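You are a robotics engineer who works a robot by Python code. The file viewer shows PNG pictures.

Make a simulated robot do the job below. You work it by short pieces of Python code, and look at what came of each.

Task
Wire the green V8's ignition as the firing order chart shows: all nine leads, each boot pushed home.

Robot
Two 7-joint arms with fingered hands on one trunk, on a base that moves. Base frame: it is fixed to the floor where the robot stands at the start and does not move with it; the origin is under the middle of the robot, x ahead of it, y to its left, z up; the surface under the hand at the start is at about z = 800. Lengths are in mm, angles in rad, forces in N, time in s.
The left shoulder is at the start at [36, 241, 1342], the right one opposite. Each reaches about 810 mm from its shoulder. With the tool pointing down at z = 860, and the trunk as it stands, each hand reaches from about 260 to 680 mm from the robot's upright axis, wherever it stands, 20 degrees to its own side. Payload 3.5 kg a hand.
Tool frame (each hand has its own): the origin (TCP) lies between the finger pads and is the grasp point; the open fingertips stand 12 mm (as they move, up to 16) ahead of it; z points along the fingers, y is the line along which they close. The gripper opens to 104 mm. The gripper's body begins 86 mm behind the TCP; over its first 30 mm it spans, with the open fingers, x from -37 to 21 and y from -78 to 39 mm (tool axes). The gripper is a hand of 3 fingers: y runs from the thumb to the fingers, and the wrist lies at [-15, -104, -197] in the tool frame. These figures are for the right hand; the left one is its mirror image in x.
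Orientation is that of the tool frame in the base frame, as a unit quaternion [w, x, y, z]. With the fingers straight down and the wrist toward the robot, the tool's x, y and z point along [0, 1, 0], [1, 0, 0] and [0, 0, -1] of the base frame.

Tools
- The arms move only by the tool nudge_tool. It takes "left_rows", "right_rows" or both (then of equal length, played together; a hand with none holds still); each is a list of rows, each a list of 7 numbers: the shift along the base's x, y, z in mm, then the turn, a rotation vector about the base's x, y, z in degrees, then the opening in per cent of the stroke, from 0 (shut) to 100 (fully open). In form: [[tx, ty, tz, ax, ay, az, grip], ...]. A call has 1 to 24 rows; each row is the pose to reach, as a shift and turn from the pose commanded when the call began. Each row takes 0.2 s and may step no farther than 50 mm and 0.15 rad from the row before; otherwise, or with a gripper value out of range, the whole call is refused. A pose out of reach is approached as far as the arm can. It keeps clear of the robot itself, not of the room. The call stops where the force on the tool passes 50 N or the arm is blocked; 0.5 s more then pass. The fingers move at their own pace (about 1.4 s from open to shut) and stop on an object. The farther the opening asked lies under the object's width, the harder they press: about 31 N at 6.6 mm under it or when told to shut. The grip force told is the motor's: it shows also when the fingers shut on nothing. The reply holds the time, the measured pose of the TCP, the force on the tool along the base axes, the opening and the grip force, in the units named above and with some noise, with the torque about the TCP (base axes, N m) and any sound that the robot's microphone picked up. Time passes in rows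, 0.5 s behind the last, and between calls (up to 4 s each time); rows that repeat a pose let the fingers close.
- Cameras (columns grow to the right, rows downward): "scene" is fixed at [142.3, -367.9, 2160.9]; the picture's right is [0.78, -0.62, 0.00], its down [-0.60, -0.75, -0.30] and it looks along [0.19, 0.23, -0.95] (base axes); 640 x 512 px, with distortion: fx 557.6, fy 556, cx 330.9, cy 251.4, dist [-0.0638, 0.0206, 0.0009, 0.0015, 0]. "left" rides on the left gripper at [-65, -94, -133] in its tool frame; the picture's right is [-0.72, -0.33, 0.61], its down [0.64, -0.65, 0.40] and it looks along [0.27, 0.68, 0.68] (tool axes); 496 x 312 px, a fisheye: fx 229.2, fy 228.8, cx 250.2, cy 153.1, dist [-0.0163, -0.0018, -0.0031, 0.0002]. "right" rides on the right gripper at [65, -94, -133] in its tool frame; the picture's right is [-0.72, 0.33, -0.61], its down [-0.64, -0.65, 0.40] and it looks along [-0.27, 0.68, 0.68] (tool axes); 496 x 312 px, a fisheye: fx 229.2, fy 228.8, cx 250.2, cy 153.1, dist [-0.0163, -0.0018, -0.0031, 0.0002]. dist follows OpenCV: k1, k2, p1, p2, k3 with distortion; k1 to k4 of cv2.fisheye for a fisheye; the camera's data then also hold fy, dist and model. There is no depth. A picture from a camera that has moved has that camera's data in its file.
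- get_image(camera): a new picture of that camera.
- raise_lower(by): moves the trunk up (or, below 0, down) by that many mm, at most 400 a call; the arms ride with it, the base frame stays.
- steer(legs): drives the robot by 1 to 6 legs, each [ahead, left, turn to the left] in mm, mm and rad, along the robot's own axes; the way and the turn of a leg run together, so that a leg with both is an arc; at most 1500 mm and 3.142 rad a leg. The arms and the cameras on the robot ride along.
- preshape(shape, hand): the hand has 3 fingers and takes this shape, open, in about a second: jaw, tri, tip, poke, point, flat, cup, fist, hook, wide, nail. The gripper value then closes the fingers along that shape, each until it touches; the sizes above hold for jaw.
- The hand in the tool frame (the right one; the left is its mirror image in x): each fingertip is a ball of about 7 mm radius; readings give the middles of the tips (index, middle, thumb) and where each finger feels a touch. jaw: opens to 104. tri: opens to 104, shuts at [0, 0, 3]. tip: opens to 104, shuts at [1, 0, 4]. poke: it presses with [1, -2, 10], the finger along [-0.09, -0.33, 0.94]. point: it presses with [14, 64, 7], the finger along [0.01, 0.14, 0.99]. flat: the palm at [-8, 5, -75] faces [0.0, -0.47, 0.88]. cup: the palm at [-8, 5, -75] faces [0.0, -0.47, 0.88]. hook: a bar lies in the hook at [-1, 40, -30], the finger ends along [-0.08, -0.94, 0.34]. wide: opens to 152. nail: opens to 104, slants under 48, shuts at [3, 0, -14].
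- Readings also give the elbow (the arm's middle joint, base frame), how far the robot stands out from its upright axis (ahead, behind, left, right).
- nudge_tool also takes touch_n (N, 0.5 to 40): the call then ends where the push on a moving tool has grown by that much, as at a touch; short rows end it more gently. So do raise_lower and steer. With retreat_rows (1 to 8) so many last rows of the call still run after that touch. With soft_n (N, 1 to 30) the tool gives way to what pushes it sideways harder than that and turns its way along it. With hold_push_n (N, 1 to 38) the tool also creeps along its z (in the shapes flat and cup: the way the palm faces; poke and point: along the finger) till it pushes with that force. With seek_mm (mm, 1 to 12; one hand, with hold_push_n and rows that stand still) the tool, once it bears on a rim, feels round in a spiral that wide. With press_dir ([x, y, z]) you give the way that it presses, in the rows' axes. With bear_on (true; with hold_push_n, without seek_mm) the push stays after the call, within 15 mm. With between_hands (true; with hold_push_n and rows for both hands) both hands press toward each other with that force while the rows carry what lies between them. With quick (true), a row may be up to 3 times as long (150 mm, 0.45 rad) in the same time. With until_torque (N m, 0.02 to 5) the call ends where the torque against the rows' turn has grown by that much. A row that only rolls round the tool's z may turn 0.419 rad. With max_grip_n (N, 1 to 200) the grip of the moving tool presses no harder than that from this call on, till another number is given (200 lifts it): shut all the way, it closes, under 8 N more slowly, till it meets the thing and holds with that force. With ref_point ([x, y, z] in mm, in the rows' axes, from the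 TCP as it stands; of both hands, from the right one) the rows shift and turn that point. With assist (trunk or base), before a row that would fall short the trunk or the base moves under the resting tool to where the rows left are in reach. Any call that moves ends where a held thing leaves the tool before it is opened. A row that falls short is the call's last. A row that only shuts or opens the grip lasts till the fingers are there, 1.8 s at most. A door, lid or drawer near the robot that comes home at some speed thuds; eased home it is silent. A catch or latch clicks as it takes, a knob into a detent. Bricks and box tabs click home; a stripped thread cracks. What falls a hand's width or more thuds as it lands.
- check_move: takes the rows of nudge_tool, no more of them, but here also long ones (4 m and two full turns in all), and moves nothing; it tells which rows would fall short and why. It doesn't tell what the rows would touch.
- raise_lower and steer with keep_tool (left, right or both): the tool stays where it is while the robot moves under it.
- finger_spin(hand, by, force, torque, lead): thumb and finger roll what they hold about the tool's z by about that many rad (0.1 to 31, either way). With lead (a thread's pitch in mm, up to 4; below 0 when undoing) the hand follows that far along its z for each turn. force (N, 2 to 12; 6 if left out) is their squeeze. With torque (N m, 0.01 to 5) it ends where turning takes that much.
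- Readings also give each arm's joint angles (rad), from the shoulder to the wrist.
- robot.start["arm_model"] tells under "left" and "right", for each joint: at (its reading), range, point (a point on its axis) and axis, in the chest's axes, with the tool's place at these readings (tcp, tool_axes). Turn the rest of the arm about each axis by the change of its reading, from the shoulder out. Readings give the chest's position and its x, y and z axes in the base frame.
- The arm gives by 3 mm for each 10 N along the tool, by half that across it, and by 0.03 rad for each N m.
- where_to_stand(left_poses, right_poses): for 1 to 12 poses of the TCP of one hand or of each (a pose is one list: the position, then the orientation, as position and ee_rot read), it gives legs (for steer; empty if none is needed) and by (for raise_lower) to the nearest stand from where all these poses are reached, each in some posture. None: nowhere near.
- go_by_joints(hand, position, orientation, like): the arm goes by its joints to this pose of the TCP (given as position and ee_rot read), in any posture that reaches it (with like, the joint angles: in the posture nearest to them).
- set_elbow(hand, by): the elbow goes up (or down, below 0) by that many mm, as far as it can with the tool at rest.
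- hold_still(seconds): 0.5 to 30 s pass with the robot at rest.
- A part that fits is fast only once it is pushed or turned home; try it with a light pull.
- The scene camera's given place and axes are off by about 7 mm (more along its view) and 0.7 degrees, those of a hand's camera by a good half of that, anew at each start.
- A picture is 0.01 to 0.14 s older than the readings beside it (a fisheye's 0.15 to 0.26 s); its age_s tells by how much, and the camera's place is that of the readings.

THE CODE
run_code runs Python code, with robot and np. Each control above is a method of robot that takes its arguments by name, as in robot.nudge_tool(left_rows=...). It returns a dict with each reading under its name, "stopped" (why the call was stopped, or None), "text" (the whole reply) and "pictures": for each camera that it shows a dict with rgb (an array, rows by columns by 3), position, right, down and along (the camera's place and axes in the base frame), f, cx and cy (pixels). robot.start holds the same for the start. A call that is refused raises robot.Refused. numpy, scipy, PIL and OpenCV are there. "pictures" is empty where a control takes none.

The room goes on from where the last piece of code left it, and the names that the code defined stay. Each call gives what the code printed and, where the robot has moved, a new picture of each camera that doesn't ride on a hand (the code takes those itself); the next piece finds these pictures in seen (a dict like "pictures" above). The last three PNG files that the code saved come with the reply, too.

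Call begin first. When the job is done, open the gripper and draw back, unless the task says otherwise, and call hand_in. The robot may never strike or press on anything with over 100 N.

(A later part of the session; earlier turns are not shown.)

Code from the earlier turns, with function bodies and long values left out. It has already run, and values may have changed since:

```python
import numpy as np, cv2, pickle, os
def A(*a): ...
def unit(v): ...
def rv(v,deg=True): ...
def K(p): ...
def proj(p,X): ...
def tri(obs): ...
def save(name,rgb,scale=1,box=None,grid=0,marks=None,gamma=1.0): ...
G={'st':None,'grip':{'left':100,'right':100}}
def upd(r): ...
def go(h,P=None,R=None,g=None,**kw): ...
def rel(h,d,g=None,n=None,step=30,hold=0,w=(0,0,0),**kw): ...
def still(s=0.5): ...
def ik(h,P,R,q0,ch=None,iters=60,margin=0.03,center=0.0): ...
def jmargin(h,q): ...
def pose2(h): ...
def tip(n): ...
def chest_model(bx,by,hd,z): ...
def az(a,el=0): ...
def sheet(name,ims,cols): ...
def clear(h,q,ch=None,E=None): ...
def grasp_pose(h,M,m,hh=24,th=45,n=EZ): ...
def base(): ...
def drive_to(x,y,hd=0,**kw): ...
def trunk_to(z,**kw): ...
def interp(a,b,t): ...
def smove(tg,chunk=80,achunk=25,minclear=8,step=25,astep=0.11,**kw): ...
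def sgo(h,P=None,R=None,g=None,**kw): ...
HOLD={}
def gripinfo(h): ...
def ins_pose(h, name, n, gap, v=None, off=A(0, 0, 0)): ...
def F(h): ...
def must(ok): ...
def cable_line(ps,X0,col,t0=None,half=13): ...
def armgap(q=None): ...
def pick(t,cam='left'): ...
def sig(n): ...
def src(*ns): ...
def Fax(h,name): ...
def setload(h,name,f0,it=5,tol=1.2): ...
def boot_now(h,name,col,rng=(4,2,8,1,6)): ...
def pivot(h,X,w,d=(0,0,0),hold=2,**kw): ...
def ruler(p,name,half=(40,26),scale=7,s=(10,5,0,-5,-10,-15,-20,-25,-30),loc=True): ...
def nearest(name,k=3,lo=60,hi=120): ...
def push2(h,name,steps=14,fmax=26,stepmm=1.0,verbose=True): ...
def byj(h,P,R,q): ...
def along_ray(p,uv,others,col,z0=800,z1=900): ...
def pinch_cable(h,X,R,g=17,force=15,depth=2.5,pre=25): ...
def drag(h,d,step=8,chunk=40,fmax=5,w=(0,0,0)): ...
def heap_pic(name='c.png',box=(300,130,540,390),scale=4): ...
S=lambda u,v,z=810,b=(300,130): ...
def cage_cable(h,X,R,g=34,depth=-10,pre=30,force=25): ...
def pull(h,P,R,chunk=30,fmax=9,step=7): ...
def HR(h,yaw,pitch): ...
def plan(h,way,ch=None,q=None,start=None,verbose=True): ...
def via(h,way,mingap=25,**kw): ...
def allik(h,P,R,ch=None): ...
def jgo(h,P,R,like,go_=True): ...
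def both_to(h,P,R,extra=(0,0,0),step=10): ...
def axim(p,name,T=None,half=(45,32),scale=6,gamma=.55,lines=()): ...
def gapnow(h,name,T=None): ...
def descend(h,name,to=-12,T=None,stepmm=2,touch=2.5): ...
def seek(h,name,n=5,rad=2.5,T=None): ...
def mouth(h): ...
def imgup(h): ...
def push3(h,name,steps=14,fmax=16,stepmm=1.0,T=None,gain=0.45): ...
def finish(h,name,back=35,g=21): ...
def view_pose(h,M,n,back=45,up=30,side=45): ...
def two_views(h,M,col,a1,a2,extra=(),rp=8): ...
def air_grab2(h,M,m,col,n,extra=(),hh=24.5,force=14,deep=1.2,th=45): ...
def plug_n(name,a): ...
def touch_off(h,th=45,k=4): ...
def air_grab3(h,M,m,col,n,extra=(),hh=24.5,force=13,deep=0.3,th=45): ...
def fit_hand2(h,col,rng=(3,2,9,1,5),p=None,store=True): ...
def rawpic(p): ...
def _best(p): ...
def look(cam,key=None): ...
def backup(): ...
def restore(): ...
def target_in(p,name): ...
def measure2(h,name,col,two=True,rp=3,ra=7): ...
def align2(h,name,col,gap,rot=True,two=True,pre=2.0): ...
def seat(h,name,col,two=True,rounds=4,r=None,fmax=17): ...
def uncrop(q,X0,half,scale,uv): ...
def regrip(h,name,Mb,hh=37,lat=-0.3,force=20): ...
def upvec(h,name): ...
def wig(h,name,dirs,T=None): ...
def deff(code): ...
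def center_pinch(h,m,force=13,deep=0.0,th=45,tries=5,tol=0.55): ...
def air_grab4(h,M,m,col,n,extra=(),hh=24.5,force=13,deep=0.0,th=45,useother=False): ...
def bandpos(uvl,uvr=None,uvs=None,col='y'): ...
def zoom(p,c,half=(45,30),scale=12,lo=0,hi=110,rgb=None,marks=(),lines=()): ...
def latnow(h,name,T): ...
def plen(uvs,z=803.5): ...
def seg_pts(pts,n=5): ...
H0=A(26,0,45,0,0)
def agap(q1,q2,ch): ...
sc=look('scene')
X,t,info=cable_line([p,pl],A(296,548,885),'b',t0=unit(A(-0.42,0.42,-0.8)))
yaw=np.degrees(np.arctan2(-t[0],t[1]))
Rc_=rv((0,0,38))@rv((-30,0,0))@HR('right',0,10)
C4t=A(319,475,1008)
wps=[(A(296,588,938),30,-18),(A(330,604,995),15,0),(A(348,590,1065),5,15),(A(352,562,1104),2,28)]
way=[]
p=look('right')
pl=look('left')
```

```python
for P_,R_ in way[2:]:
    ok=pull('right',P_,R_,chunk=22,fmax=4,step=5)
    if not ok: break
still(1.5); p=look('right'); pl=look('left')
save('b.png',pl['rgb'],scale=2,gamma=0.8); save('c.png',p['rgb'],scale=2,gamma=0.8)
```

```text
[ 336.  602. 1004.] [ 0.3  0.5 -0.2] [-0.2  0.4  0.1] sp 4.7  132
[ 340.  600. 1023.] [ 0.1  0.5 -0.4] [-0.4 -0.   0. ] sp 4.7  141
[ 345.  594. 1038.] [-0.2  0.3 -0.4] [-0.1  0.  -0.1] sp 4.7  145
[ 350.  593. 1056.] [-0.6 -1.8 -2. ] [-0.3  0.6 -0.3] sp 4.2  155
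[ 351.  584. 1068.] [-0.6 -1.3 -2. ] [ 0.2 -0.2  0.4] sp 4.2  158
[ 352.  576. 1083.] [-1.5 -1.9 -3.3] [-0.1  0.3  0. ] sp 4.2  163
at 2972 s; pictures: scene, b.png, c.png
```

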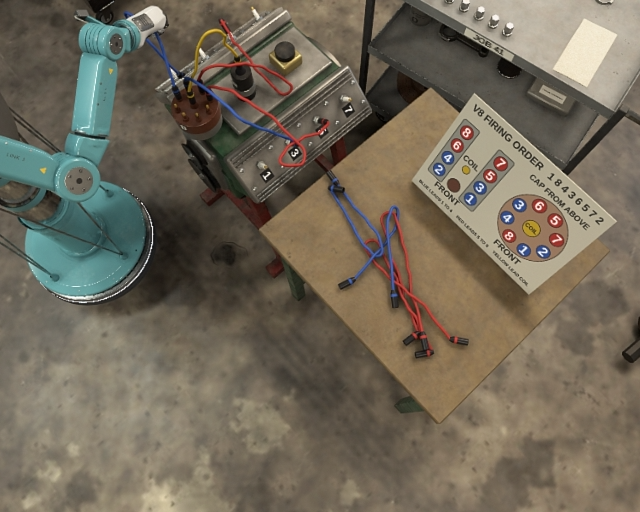

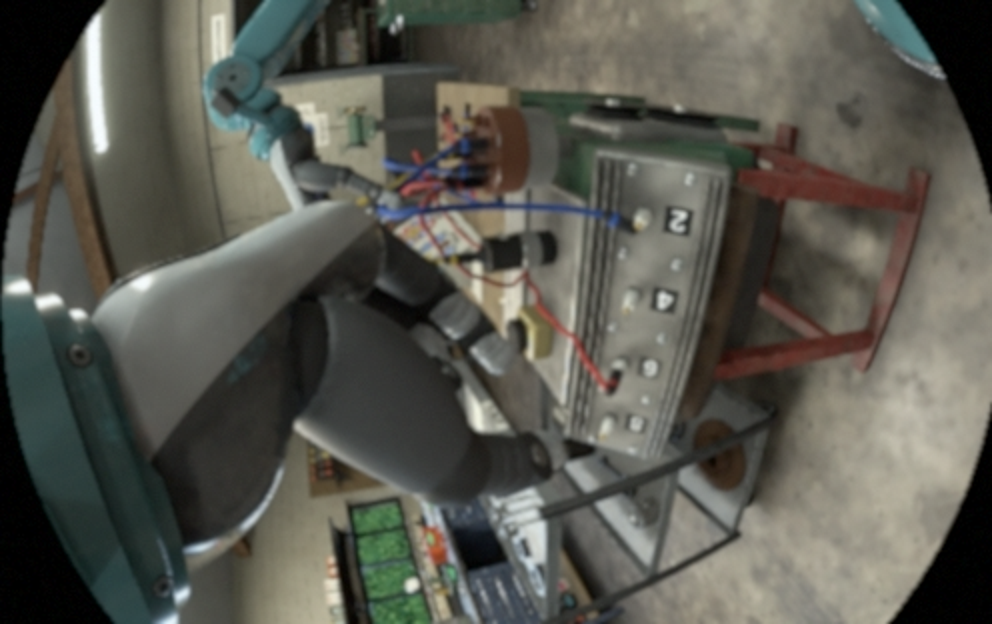

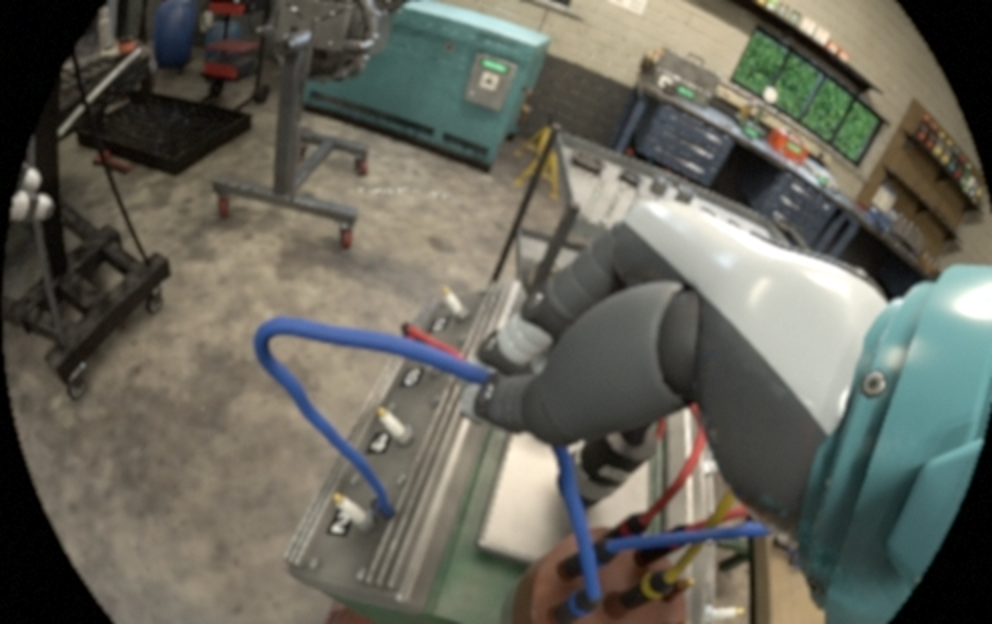

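```python
P0,R0=pose2('right'); Xc_=P0-R0[:,2]*9; print(Xc_,np.linalg.norm(Xc_-C4t))
R_=rv((0,0,2))@rv((58,0,0))@HR('right',0,8); X_=A(348,558,1102)
print(np.linalg.norm(X_-C4t),plan('right',[(X_+R_[:,2]*9,R_)]))
go('right',P0+A(-1,-4,-4),None,step=4); print(F('right').round(1))
P1,R1=pose2('right')
for f in (0.33,0.66,1):
    Pq,Rq=interp((P1,R1),(X_+R_[:,2]*9,R_),f)
    go('right',Pq,Rq,step=4,astep=0.05,hold=2); print(F('right').round(1))
    if np.linalg.norm(F('right'))>4: break
still(1.5); p=look('right'); pl=look('left')
save('b.png',pl['rgb'],scale=2,gamma=0.8); save('c.png',p['rgb'],scale=2,gamma=0.8)
```

```text
[ 350.79  571.92 1090.7 ] 131.31372450007726
right path: margin 0.64 clear 134 armgap 294 [ 0.3  0.5 -0.3  1.8  1.1 -0.8  0.7]
128.7089740461014 (array([ 0.3 ,  0.51, -0.28,  1.79,  1.07, -0.77,  0.66]), np.float64(0.6416068419594325), 134, 294)
[-0.1  1.1 -0.3]
[0.4 0.6 0.2]
[0.1 0.6 0. ]
[0.4 1.2 0.6]
at 2981 s; pictures: scene, b.png, c.png
```

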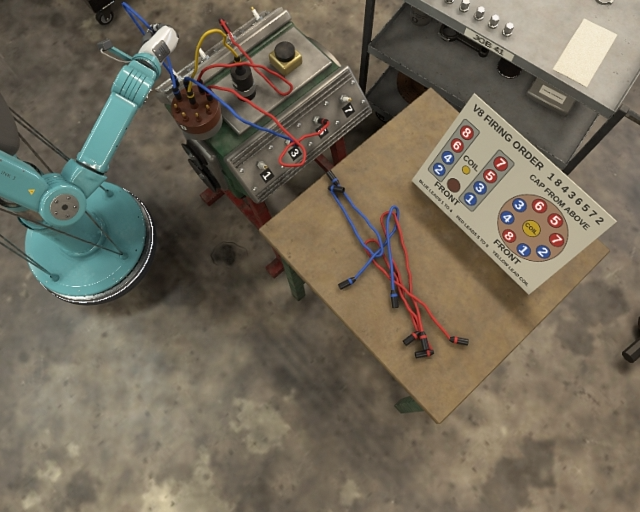

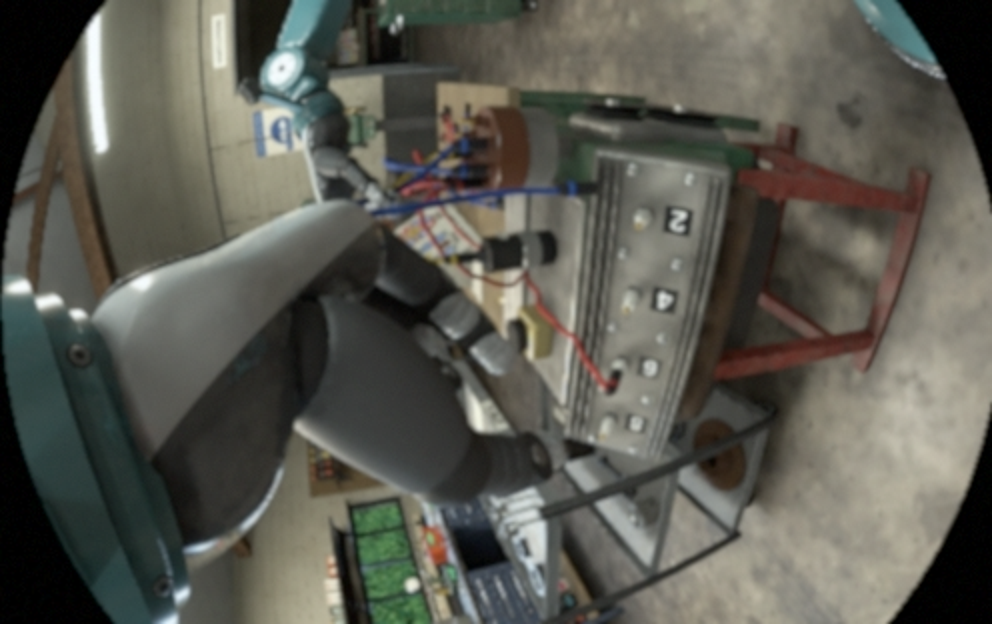

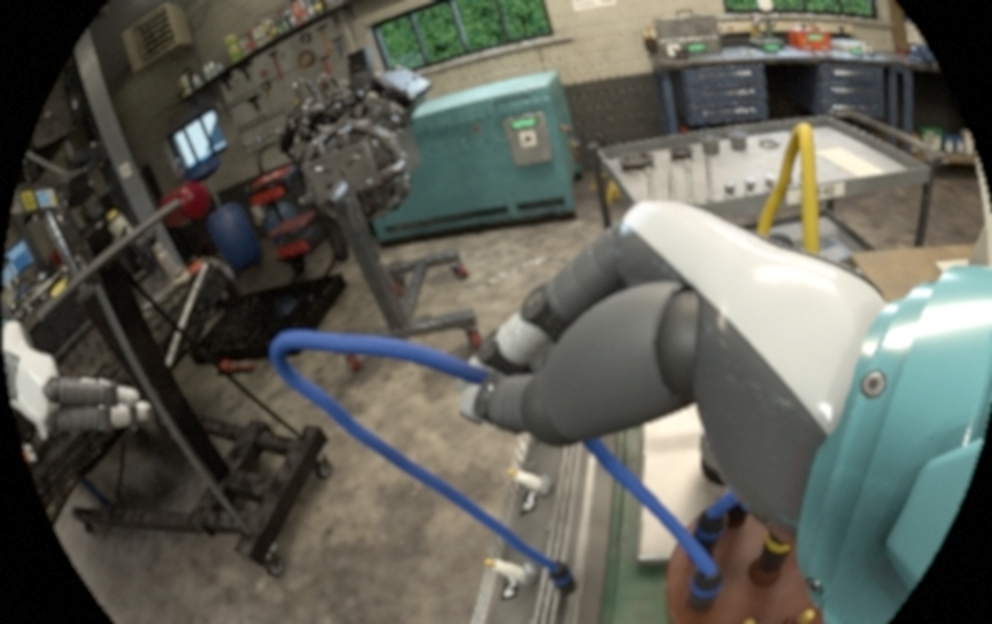

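```python
ql=A(G['st']['left_joint angles']); qr=A(G['st']['right_joint angles'])
print(ql)
Bq,res=tri([(pl,(286,94)),(p,(281,287))]); print(Bq)
Pg_,Rg_=grasp_pose('left',Bq+A(0,0,-29),A(0,0,-1.),hh=27.5,th=44,n=az(178))
Pp,Rp=tilt_pose('left','p4',plug_n('p4',14),-18,plug_n('p4',90),-14,v=H0)
RhN=rv((0,0,-25))@rv((40,0,0))@HR('right',0,8); PhN=A(395,565,1058)
for bx,by,z in [(-60,620,1330),(-60,650,1330),(-90,620,1300),(-90,650,1300),(-60,620,1300),(-40,640,1340)]:
    ch=chest_model(bx,by,0,z); o_=[]
    for h_,P_,R_,q0 in (('left',Pg_,Rg_,A(.5,.3,-1.3,1,.6,-.1,-1)),('left',Pg_-Rg_[:,2]*80,Rg_,A(.5,.3,-1.3,1,.6,-.1,-1)),('left',Pp,Rp,A(.7,.3,-1.7,.9,.9,1,-.2)),('right',*pose2('right'),qr),('right',PhN,RhN,qr)):
        q,e,_=ik(h_,P_,R_,q0,ch=ch,iters=100,center=0.1); o_.append((round(float(e)),round(float(np.min(jmargin(h_,q))),2),min(clear(h_,q,ch).values())))
    print(bx,by,z,o_)
```

```text
[ 1.87  0.93 -2.42  1.89  0.41  0.09  0.05]
[352.46 572.37 884.05]
-60 620 1330 [(0, 0.64, 30), (0, 0.47, 80), (0, 0.52, 60), (0, 0.21, 131), (0, 0.29, 120)]
-60 650 1330 [(0, 0.56, 30), (0, 0.54, 80), (0, 0.47, 60), (0, 0.2, 131), (0, 0.24, 120)]
-90 620 1300 [(0, 0.64, 30), (0, 0.45, 80), (0, 0.67, 60), (0, 0.23, 131), (0, 0.32, 120)]
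-90 650 1300 [(0, 0.57, 30), (0, 0.52, 80), (0, 0.6, 60), (0, 0.23, 131), (0, 0.27, 120)]
-60 620 1300 [(0, 0.65, 30), (0, 0.37, 80), (0, 0.77, 60), (0, 0.13, 131), (0, 0.22, 120)]
-40 640 1340 [(0, 0.58, 30), (0, 0.5, 80), (0, 0.53, 60), (0, 0.17, 131), (0, 0.22, 120)]
at 2981 s; pictures: none, as the robot has not moved
```

```python
R_=rv((0,0,-6))@rv((72,0,0))@HR('right',0,8); X_=A(345,550,1112); print(np.linalg.norm(X_-C4t),plan('right',[(X_+R_[:,2]*9,R_)]))
P1,R1=pose2('right')
for f in (0.5,1):
    Pq,Rq=interp((P1,R1),(X_+R_[:,2]*9,R_),f)
    go('right',Pq,Rq,step=4,astep=0.05,hold=2); print(F('right').round(1))
    if np.linalg.norm(F('right'))>4: break
go('left',pose2('left')[0]+A(40,-60,0),None,step=20)
drive_to(-85,625,0,keep_tool='both'); trunk_to(1320,keep_tool='both'); print(base(),F('right').round(1),G['st']['right_joint angles'])
Pv=Pg_+A(0,0,22)-Rg_[:,2]*80+A(-8,0,-15)
via('left',[(A(300,700,990),Rg_),(Pv,Rg_)],g=30,step=18)
still(1.0); pl=look('left'); p=look('right'); sc=look('scene')
save('b.png',pl['rgb'],scale=2,gamma=0.8); save('c.png',p['rgb'],scale=2,gamma=0.8); save('a.png',sc['rgb'],scale=5,box=(110,0,270,130),gamma=0.8,grid=20)
```

```text
right path: margin 0.69 clear 122 armgap 348 [ 0.2  0.4 -0.2  1.8  1.1 -0.6  0.7]
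130.83195328359201 (array([ 0.16,  0.43, -0.17,  1.82,  1.12, -0.62,  0.7 ]), np.float64(0.6921237855611551), 122, 348)
[-0.1 -0.8 -1.6]
[-0.4 -1.8 -2.8]
[-88.3  627.5    0.01] [-1.9 -2.1 -4.6] [-0.054, 0.239, -0.171, 2.201, 0.723, -0.77, 0.913]
left path: margin 0.29 clear 88 armgap 94 [ 0.8  0.4 -1.6  1.9 -0.  -0.9 -0.1]
at 3001 s; pictures: scene, b.png, c.png, a.png
```

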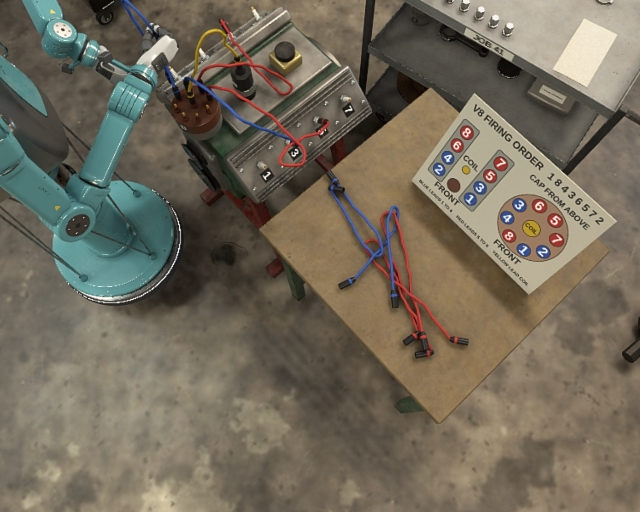

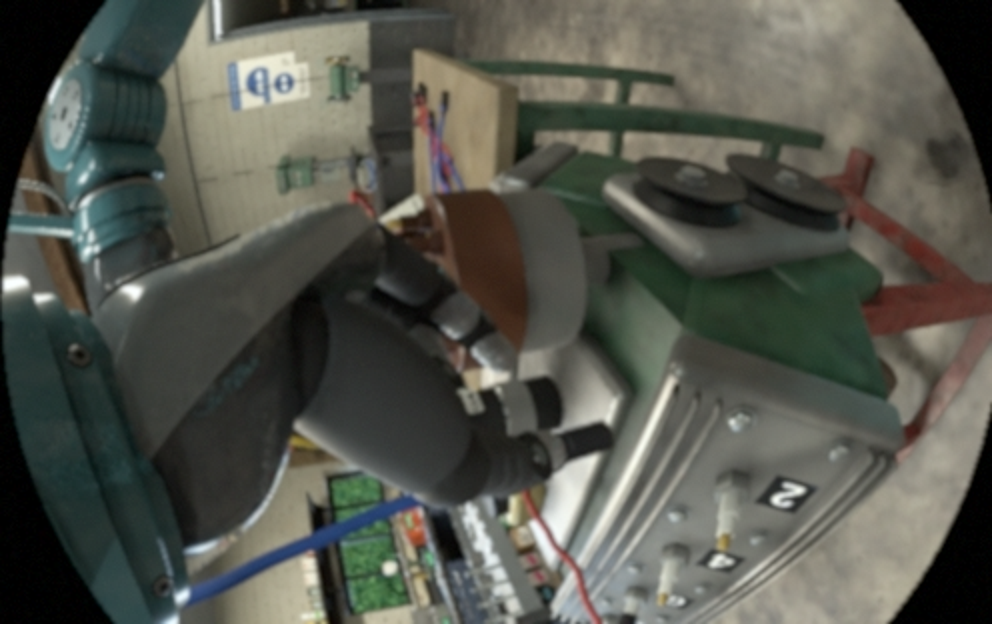

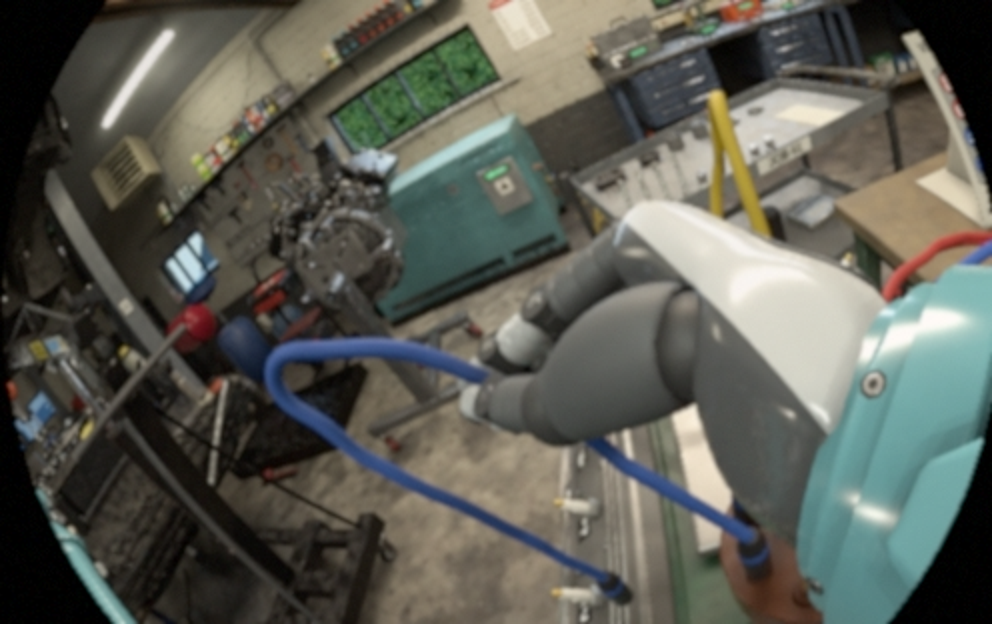

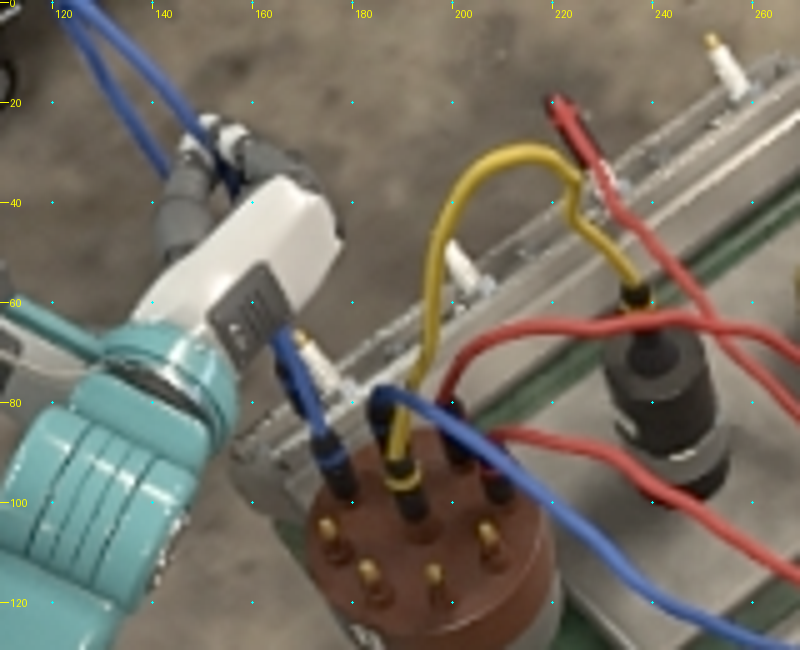

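```python
rel('right',(-1.5,-3,-4.5),n=2,hold=2); print(F('right').round(1))
rel('left',(-5,25,12),n=3)
Bp,res=tri([(p,(307,293)),(sc,(168,75))]); print(Bp)
pl=look('left'); p=look('right')
M,m,ps=hang_fit(proj(pl,Bp)[0],proj(p,Bp)[0],None,'b',wait=2,n=2)
save('b.png',pl['rgb'],scale=2,gamma=0.8)
```

```text
[0.  0.7 0.9]
[338.48 570.5  918.89]
band [347.4 571.7 915. ] 1.6
band [348.6 572.2 915.4] 0.0
mouth [351.2 570.7 887. ] [ 0.04 -0.02 -1.  ] 34.7
at 3007 s; pictures: scene, a.png, b.png
```

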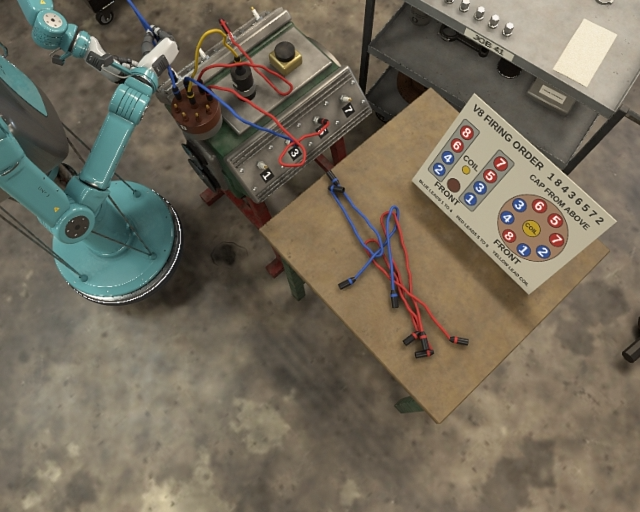

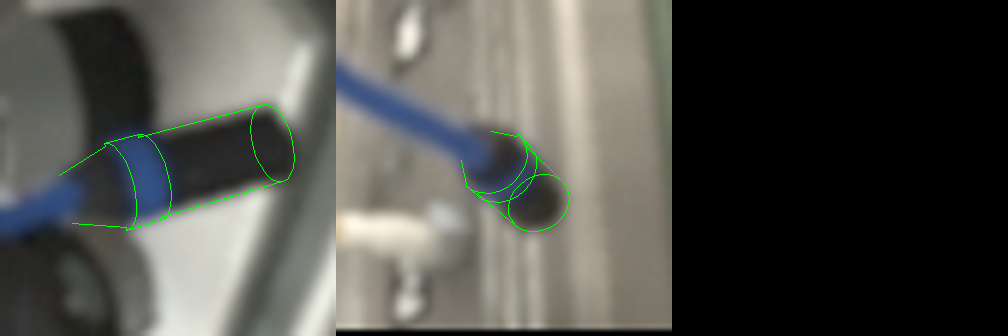

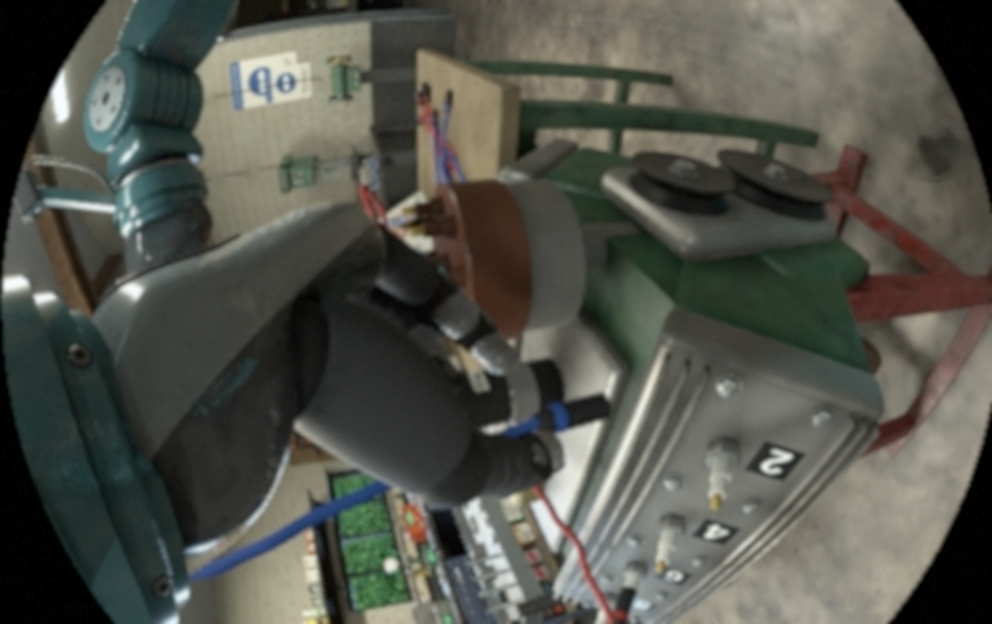

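```python
air_grab4('left',M,A(0,0,-1.),'b',az(178),extra=ps[:2],hh=26.5,force=11,th=44,top=0)
print(HOLD['left'],F('left').round(1),F('right').round(1))
```

```text
left path: margin 0.72 clear 58 armgap 109 [ 1.   0.3 -1.8  1.8 -0.1 -0.7  0.2]
boot [351.4 571.  886.7] (334.9, -88.4) score 36.0 in tool [27.2 -0.2 42.6 -0.2  0.6]
4 left w 11.4 gf 4.2 tips [[0.4, 14.7, 4.2], [9.3, -3.8, -52.9], [0.0, -12.5, 3.1]] touch [[-0.9, 8.4, 4.0], None, [0.0, -7.3, 2.1]]
  touch offset 0.33
8 left w 10.0 gf 7.9 tips [[-0.8, 13.5, 3.8], [7.4, -3.0, -58.2], [0.0, -12.5, 3.1]] touch [[-1.2, 8.6, 4.4], None, [-0.2, -6.5, 2.7]]
11 left w 9.4 gf 11.0 tips [[0.0, 13.8, 3.8], [7.4, -3.0, -58.2], [0.1, -12.2, 2.3]] touch [[-1.4, 9.0, 3.8], None, [-0.5, -6.7, 3.5]]
  full: offset 0.22 gf 10.8
left hold [26.1  0.4 43.2  0.6  3.9] gf 10.8
[26.07  0.36 43.17  0.56  3.88] [ 0.   0.5 -0.1] [-0.   0.6  0.6]
at 3019 s; pictures: scene, a.png
```

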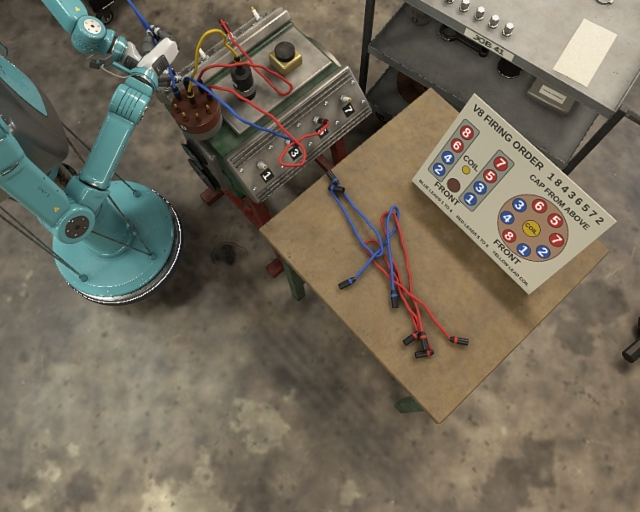

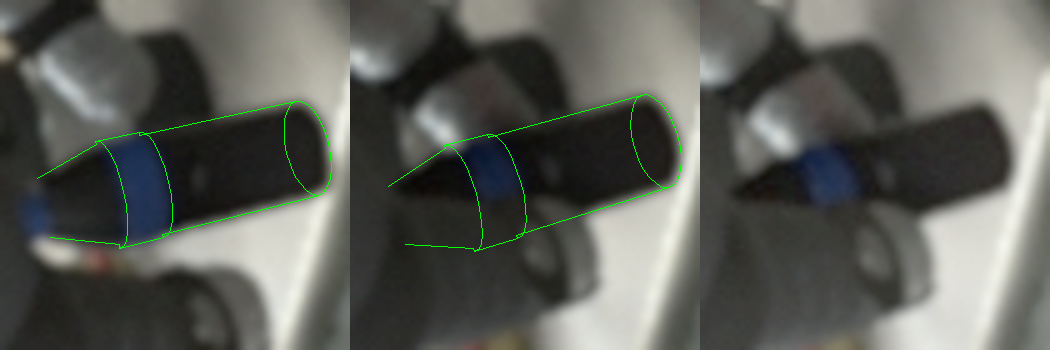

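```python
rel('left',(0,0,0),g=0,hold=1,max_grip_n=9)
n_=plug_n('p4',14)
Hm=HOLD['left'].copy(); Hm[4]=-4
Pi,Ri=ins_pose('left','p4',n_,15,v=Hm)
P0,R0=pose2('left'); Ph0,Rh0=pose2('right')
RhN=rv((0,0,-26))@rv((50,0,0))@HR('right',0,8); Xn=A(372,577,1058); PhN=Xn+RhN[:,2]*9; print(np.linalg.norm(Xn-C4t))
Lw=[(A(370,625,928),interp((P0,R0),(P0,Ri),0.5)[1]),(A(410,683,900),Ri)]
Rw=[(interp((Ph0,Rh0),(PhN,RhN),0.5)[0]+A(1,2,2),interp((Ph0,Rh0),(PhN,RhN),0.5)[1]),(PhN,RhN)]
print(plan('left',Lw+[(Pi,Ri)]),plan('right',Rw))
must(smove({'left':Lw[0],'right':Rw[0]},step=8,astep=0.06)); print(F('left').round(1),F('right').round(1)); gripinfo('left')
must(smove({'left':Lw[1],'right':Rw[1]},step=8,astep=0.06)); print(F('left').round(1),F('right').round(1)); gripinfo('left')
go('left',Pi+A(-20,4,5),Ri,step=8,touch_n=6)
go('left',Pi,Ri,step=6,touch_n=5,hold=1)
gripinfo('left'); print(F('left').round(1),F('right').round(1),G['st']['left_joint angles'])
r=measure2('left','p4','b',two=True)
sheet('a.png',r['ims'],2); T=r['T']; save('c.png',r['ps'][1]['rgb'],scale=2,gamma=0.8)
```

```text
125.35150577476124
left path: margin 0.49 clear 73 armgap 121 [ 0.4  0.1 -0.4  0.9 -0.7  0.6  0.5]
right path: margin 0.30 clear 103 armgap 57 [-0.  -0.  -0.4  2.1 -0.3 -1.   1.2]
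(array([ 0.37,  0.09, -0.4 ,  0.86, -0.73,  0.6 ,  0.52]), np.float64(0.49362189116473476), 73, 121) (array([-0.01, -0.03, -0.41,  2.14, -0.26, -1.02,  1.23]), np.float64(0.3004004031902632), 103, 57)
[ 0.8  0.2 -0.5] [0.7 0.7 1.7]
left w 10.0 gf 9.0 tips [[-0.2, 12.5, 3.5], [7.4, -3.0, -58.2], [0.1, -12.2, 2.3]] touch [[-0.4, 8.7, 4.0], None, [0.7, -6.3, 3.0]]
[ 0.  -0.5 -1.5] [0.8 1.7 1.4]
left w 9.4 gf 8.8 tips [[-0.2, 12.5, 3.5], [7.4, -3.0, -58.2], [0.9, -12.2, 3.3]] touch [[-0.2, 8.7, 3.9], None, [0.0, -6.3, 3.4]]
left w 9.4 gf 8.7 tips [[-0.2, 12.5, 3.5], [7.4, -3.0, -58.2], [0.9, -12.2, 3.3]] touch [[0.2, 9.2, 3.4], None, [0.8, -6.7, 3.1]]
[-0.1 -0.5 -0.3] [0.3 1.1 0.7] [0.384, 0.112, -0.447, 0.846, -0.646, 0.6, 0.482]
hold [26.1  0.2 35.3  1.1 -4. ] score 27 | lat [ 1.6  1.3 -1.2] gap 16.3 tilt 7.7 [(2, True), (2, True)] sin 0.94 [ 0.3 -1.  -0.5]
at 3030 s; pictures: scene, a.png, c.png
```

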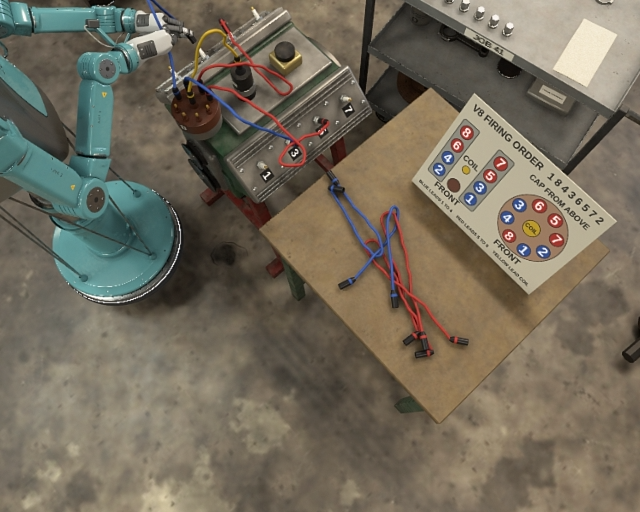

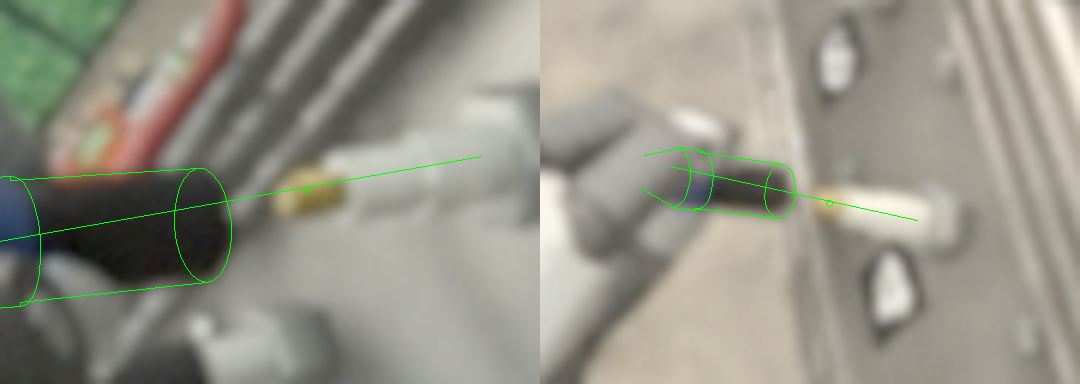

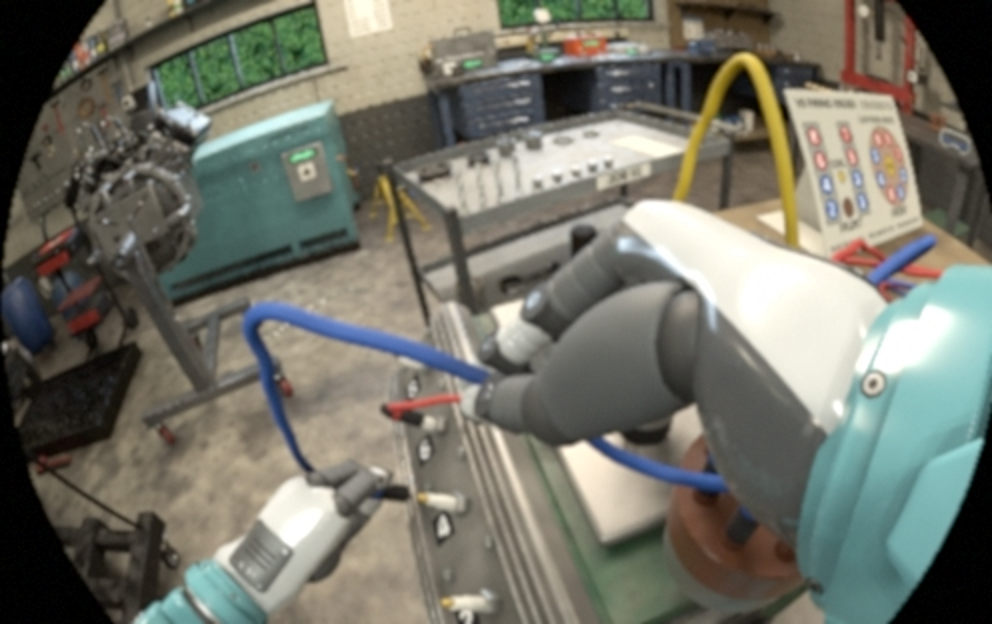

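```python
rel('right',(0,2,-9),n=2)
put_over('left','p4',T,8,rot=1.0)
r=measure2('left','p4','b',two=True); T=r['T']; print(G['st']['left_joint angles'])
put_over('left','p4',T,6,rot=1.0)
descend('left','p4',to=-11,T=T)
gripinfo('left'); print(F('left').round(1),F('right').round(1),G['st']['left_joint angles'],pinch_lat('left','p4',T))
r=measure2('left','p4','b',two=True); sheet('a.png',r['ims'],2)
```

```text
turn [-2.2  5.1 -5.3] shift [-0.7 -7.  -4. ]
hold [26.2 -0.2 36.1  1.3 -4.8] score 29 | lat [ 0.4 -0.1  0.1] gap 10.0 tilt 1.0 [(2, True), (2, True)] sin 0.94 [ 0.4 -0.7 -0.2]
[0.487, 0.133, -0.539, 0.719, -0.651, 0.679, 0.63]
turn [-0.6 -0.6  0.5] shift [ 0.7 -3.  -2.5]
  gap -4.8 F 4.3 [-0.6 -0.8  0.8]
descend ends at gap -4.8
left w 9.7 gf 8.4 tips [[-1.0, 14.2, 4.0], [7.4, -3.0, -58.2], [1.4, -12.0, 2.4]] touch [[0.3, 9.4, 3.9], None, [1.0, -6.7, 2.3]]
[-0.8  2.2  3.8] [ 0.6  1.9 -0.5] [0.527, 0.058, -0.49, 0.564, -0.623, 0.745, 0.525] (array([ 1.47, -0.88,  0.98]), np.float64(21.677503132522354))
hold [24.9 -0.2 37.1  1.  -7.2] score 29 | lat [ 1.4 -0.4  0.4] gap -6.4 tilt 2.4 [(1, False), (1, False)] sin 0.94 [0.3 0.6 0. ]
at 3038 s; pictures: scene, a.png
```

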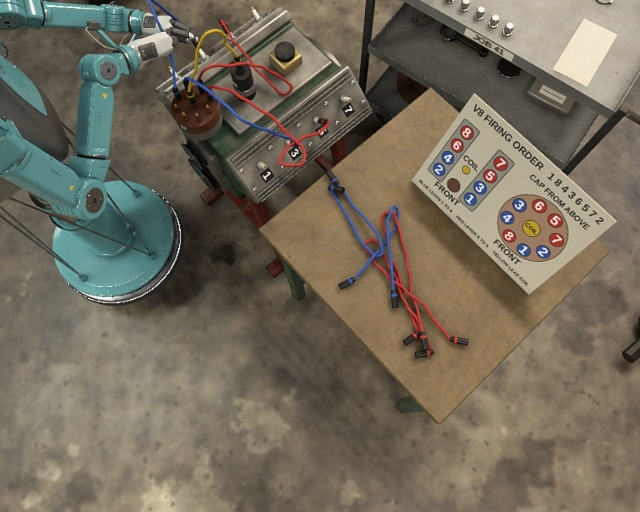

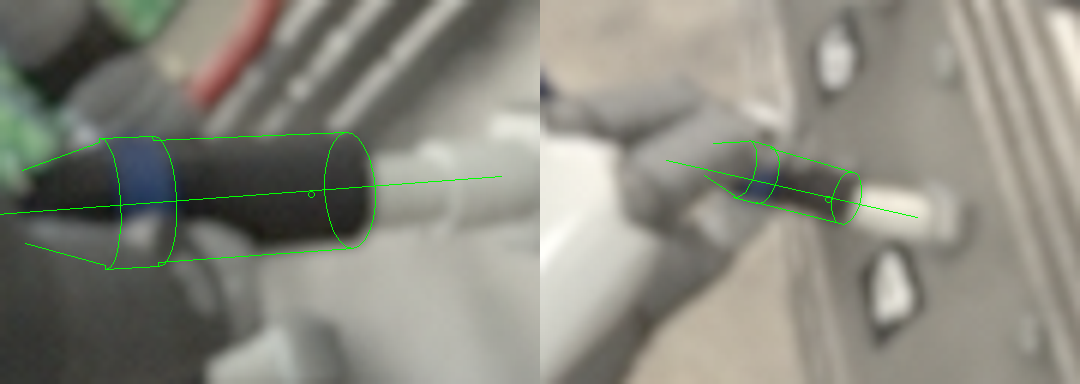

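```python
setload('left','p4',1.5)
r_=upd(robot.raise_lower(by=-25,keep_tool='both')); print(r_['stopped'],F('left').round(1),F('right').round(1),G['st']['left_joint angles'],G['st']['right_joint angles'])
recentre('left','p4',T,n=1)
push3('left','p4',steps=7,fmax=6.5,T=T)
r=measure2('left','p4','b',two=True); sheet('a.png',r['ims'],2)
```

```text
None [-1.  -0.7  0.5] [0.6 1.2 0. ] [0.449, 0.141, -0.532, 0.855, -0.696, 0.599, 0.688] [0.147, 0.202, -0.611, 2.185, -0.284, -1.155, 1.546]
  pinch lat [ 1.   0.2 -0.2] along 22.1 [-1.  -0.7  0.5]
  pinch lat [-0.7 -0.4  0.4] along 22.2 [-0.3 -0.6 -0.1]
 1 gap -4.9 [-0.4  1.1 -1.1] F -0.4 [-0.1  0.1 -0.1]  9.6 [1.4, -12.0, 2.4]
 2 gap -5.3 [ 0.3  0.8 -0.8] F 1.2 [-0.   0.3 -0.3]  9.6 [1.4, -12.0, 2.4]
 3 gap -6.5 [-0.1  0.2 -0.2] F 1.4 [-0.9  0.3 -0.4]  9.6 [1.4, -12.0, 2.4]
 4 gap -6.1 [ 0.5  0.3 -0.3] F 2.9 [-0.1  0.3 -0.3]  9.6 [3.4, -11.9, 3.2]
 5 gap -6.9 [ 1.   0.7 -0.6] F 3.6 [-1.  -0.2  0.1]  9.6 [3.4, -11.9, 3.2]
 6 gap -8.2 [ 0.8 -0.1  0.2] F 4.5 [-0.3 -0.2  0.2]  9.6 [3.4, -11.9, 3.2]
 7 gap -8.0 [ 0.4  0.9 -0.9] F 5.5 [-0.4 -0.  -0. ]  9.6 [3.4, -11.9, 3.2]
hold [24.3 -0.2 35.   0.5 -8.2] score 28 | lat [ 0.4  0.6 -0.6] gap -10.6 tilt 3.3 [(1, False), (1, False)] sin 0.94 [ 0.1  0.3 -0.3]
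at 3046 s; pictures: scene, a.png
```

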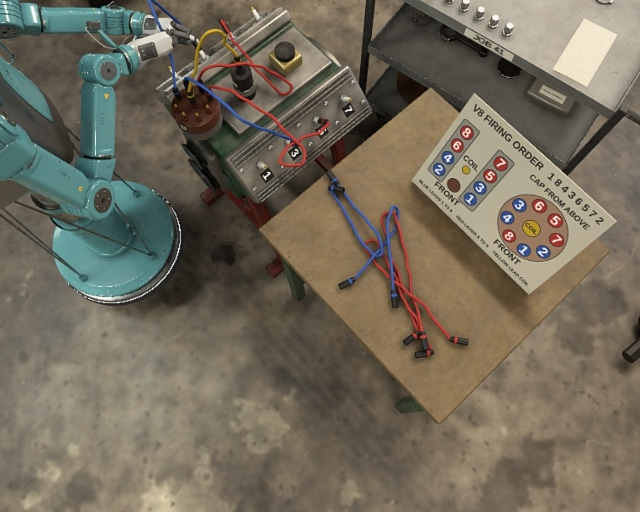

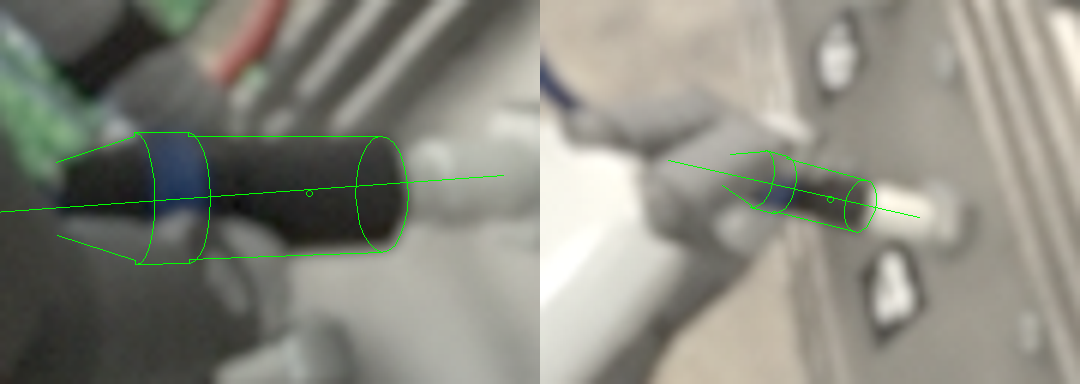

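```python
print(T-tip('p4'),r['T']-tip('p4'),gapnow('left','p4',T))
push3('left','p4',steps=3,fmax=7.5,T=T)
regrip2('left','p4','b',T,n_)
gripinfo('left'); print(touch_off('left',44),G['st']['left_joint angles'])
look2('left','p4',T,'b',fit=False,lo=15,hi=160,oth=True)
```

```text
[ 2.14 -1.55 -1.68] [0.82 0.49 0.03] -8.562491232652983
 1 gap -8.8 [ 0.   0.6 -0.6] F 6.0 [-0.2  0.1 -0.1]  9.6 [3.4, -11.9, 3.2]
 2 gap -8.9 [ 0.   0.6 -0.6] F 6.2 [-0.7  0.4 -0.4]  9.6 [3.4, -11.9, 3.2]
 3 gap -9.1 [ 0.2  0.2 -0.2] F 7.4 [-0.2  0.3 -0.3]  9.6 [3.4, -11.9, 3.2]
free boot: gap -8.8 lat [ 0.   1.1 -1.1] tilt 7.4 [-0.62 -0.07 -0.24]
open [-0.5 -1.2 -0.8]
6 left w 12.8 gf 6.1 tips [[-0.1, 15.2, 4.4], [8.4, -2.6, -50.1], [-0.1, -12.7, 3.1]] touch [[-1.5, 9.5, 4.5], None, [0.5, -6.0, 3.5]]
20 left w 11.5 gf 20.2 tips [[-0.4, 14.7, 4.3], [8.9, -3.4, -57.9], [-0.2, -11.5, 2.4]] touch [[-1.3, 9.7, 3.7], None, [-1.3, -6.4, 3.0]]
(0.49322863986878035, array([-0.37, -0.63,  0.6 ]))
left w 11.5 gf 20.2 tips [[-0.4, 14.7, 4.3], [8.9, -3.4, -57.9], [-0.2, -11.5, 2.4]] touch [[-1.3, 9.7, 3.7], None, [-1.3, -6.4, 3.0]]
(0.5546669552281351, 16.1) [0.384, 0.148, -0.51, 0.976, -0.742, 0.522, 0.545]
lat [-1.3  0.1 -0.2] gap -8.8 tilt 0.2 [-0.  0. -0.]
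at 3056 s; pictures: scene, a.png
```

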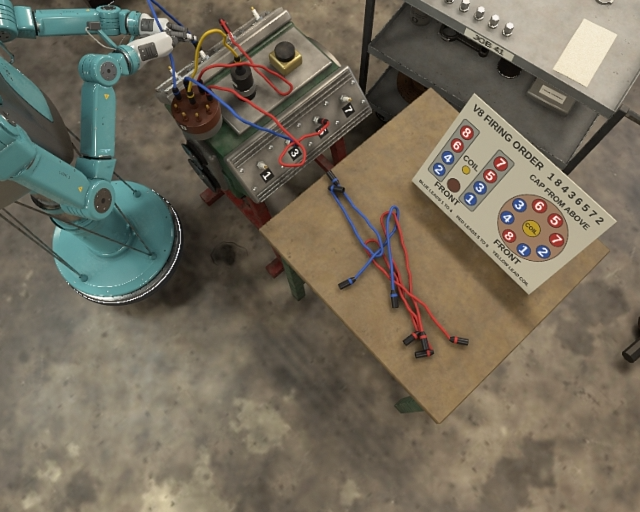

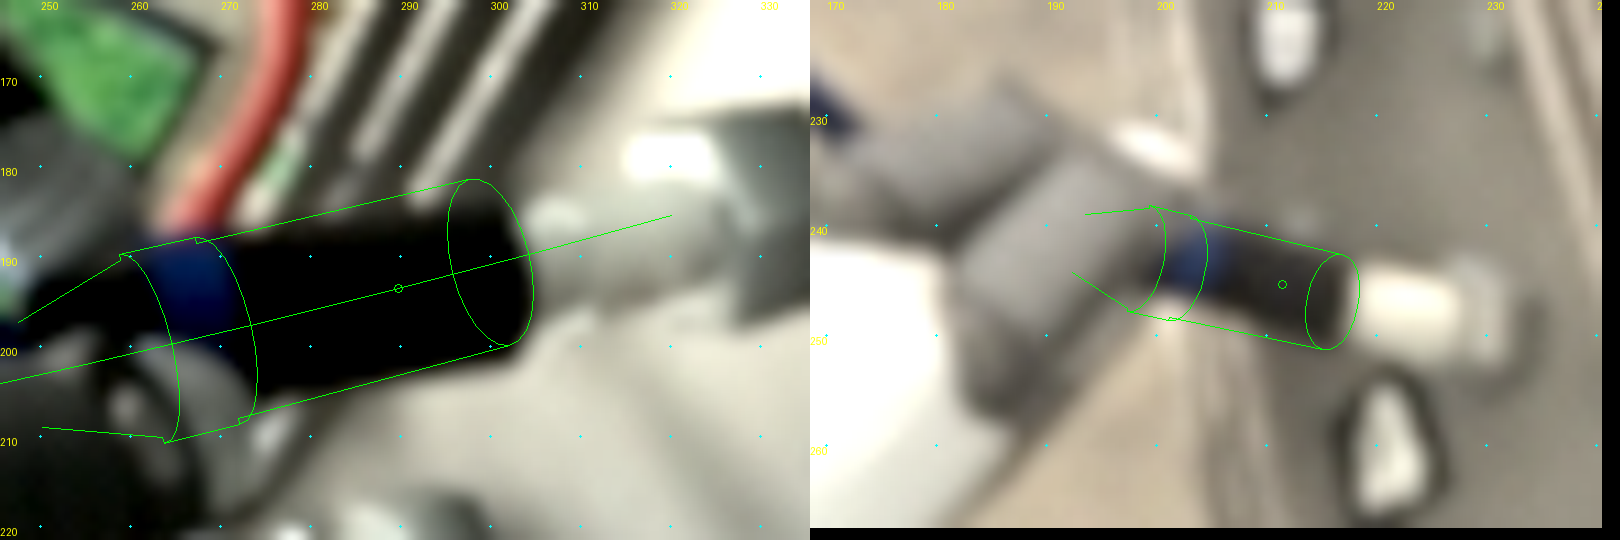

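```python
rel('left',-plug_n('p4',90)*2.0,n=2,hold=2); print(F('left').round(1))
ok=drive_home('left','p4',T); print(ok)
look2('left','p4',T,'b',fit=False,lo=15,hi=160,oth=True)
```

```text
[-0.5 -0.4  3.8]
  gap -9.3 F 6.0 [-0.8 -1.8  1.7]  gf 20
  gap -9.8 F 6.5 [-0.7 -1.4  1.3]  gf 20
  gap -9.8 F 8.9 [-1.2 -1.8  1.7]  gf 20
  gap -9.8 F 8.7 [-0.9 -1.5  1.5]  gf 20
  gap -11.1 F 10.5 [-1.7 -1.   0.9]  gf 20
  gap -11.8 F 12.1 [-2.3 -0.5  0.3]  gf 20
  gap -12.0 F 13.5 [-2.1 -0.8  0.6]  gf 20
  gap -12.7 F 15.4 [-1.2 -1.2  1.1]  gf 19
  gap -12.9 F 15.9 [-1.7 -0.7  0.6]  gf 20
  gap -13.1 F 18.2 [-1.7 -0.5  0.4]  gf 20
  round done (17.015242951301346, array([-1.97,  0.5 , -0.63])) gap -15.0
  gap -14.9 F 18.7 [-3.2 -0.3  0.1]  gf 20
  gap -16.2 F 19.2 [-0.6 -2.4  2.3]  gf 20
  gap -16.3 F 19.7 [-0.9 -1.8  1.7]  gf 20
  gap -17.4 F 19.4 [-2.3  0.4 -0.6]  gf 20
  gap -17.9 F 21.1 [-3.1  0.5 -0.8]  gf 20
  round done (21.140918920562687, array([-3.1 ,  0.55, -0.76])) gap -17.9
  gap -18.6 F 19.4 [-0.8 -1.7  1.6]  gf 20
  gap -18.8 F 21.3 [-0.7 -1.4  1.4]  gf 20
  gap -19.3 F 22.2 [-2.1 -1.4  1.3]  gf 20
  round done (19.99651518905065, array([-3.63,  1.69, -1.94])) gap -21.8
  gap -22.2 F 21.9 [-2.7  1.5 -1.7]  gf 20
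  gap -22.7 F 23.5 [-2.5  0.9 -1.1]  gf 20
False
lat [-4.2 -0.6  0.3] gap -22.7 tilt 0.8 [ 0.01 -0.    0.  ]
at 3094 s; pictures: scene, a.png
```

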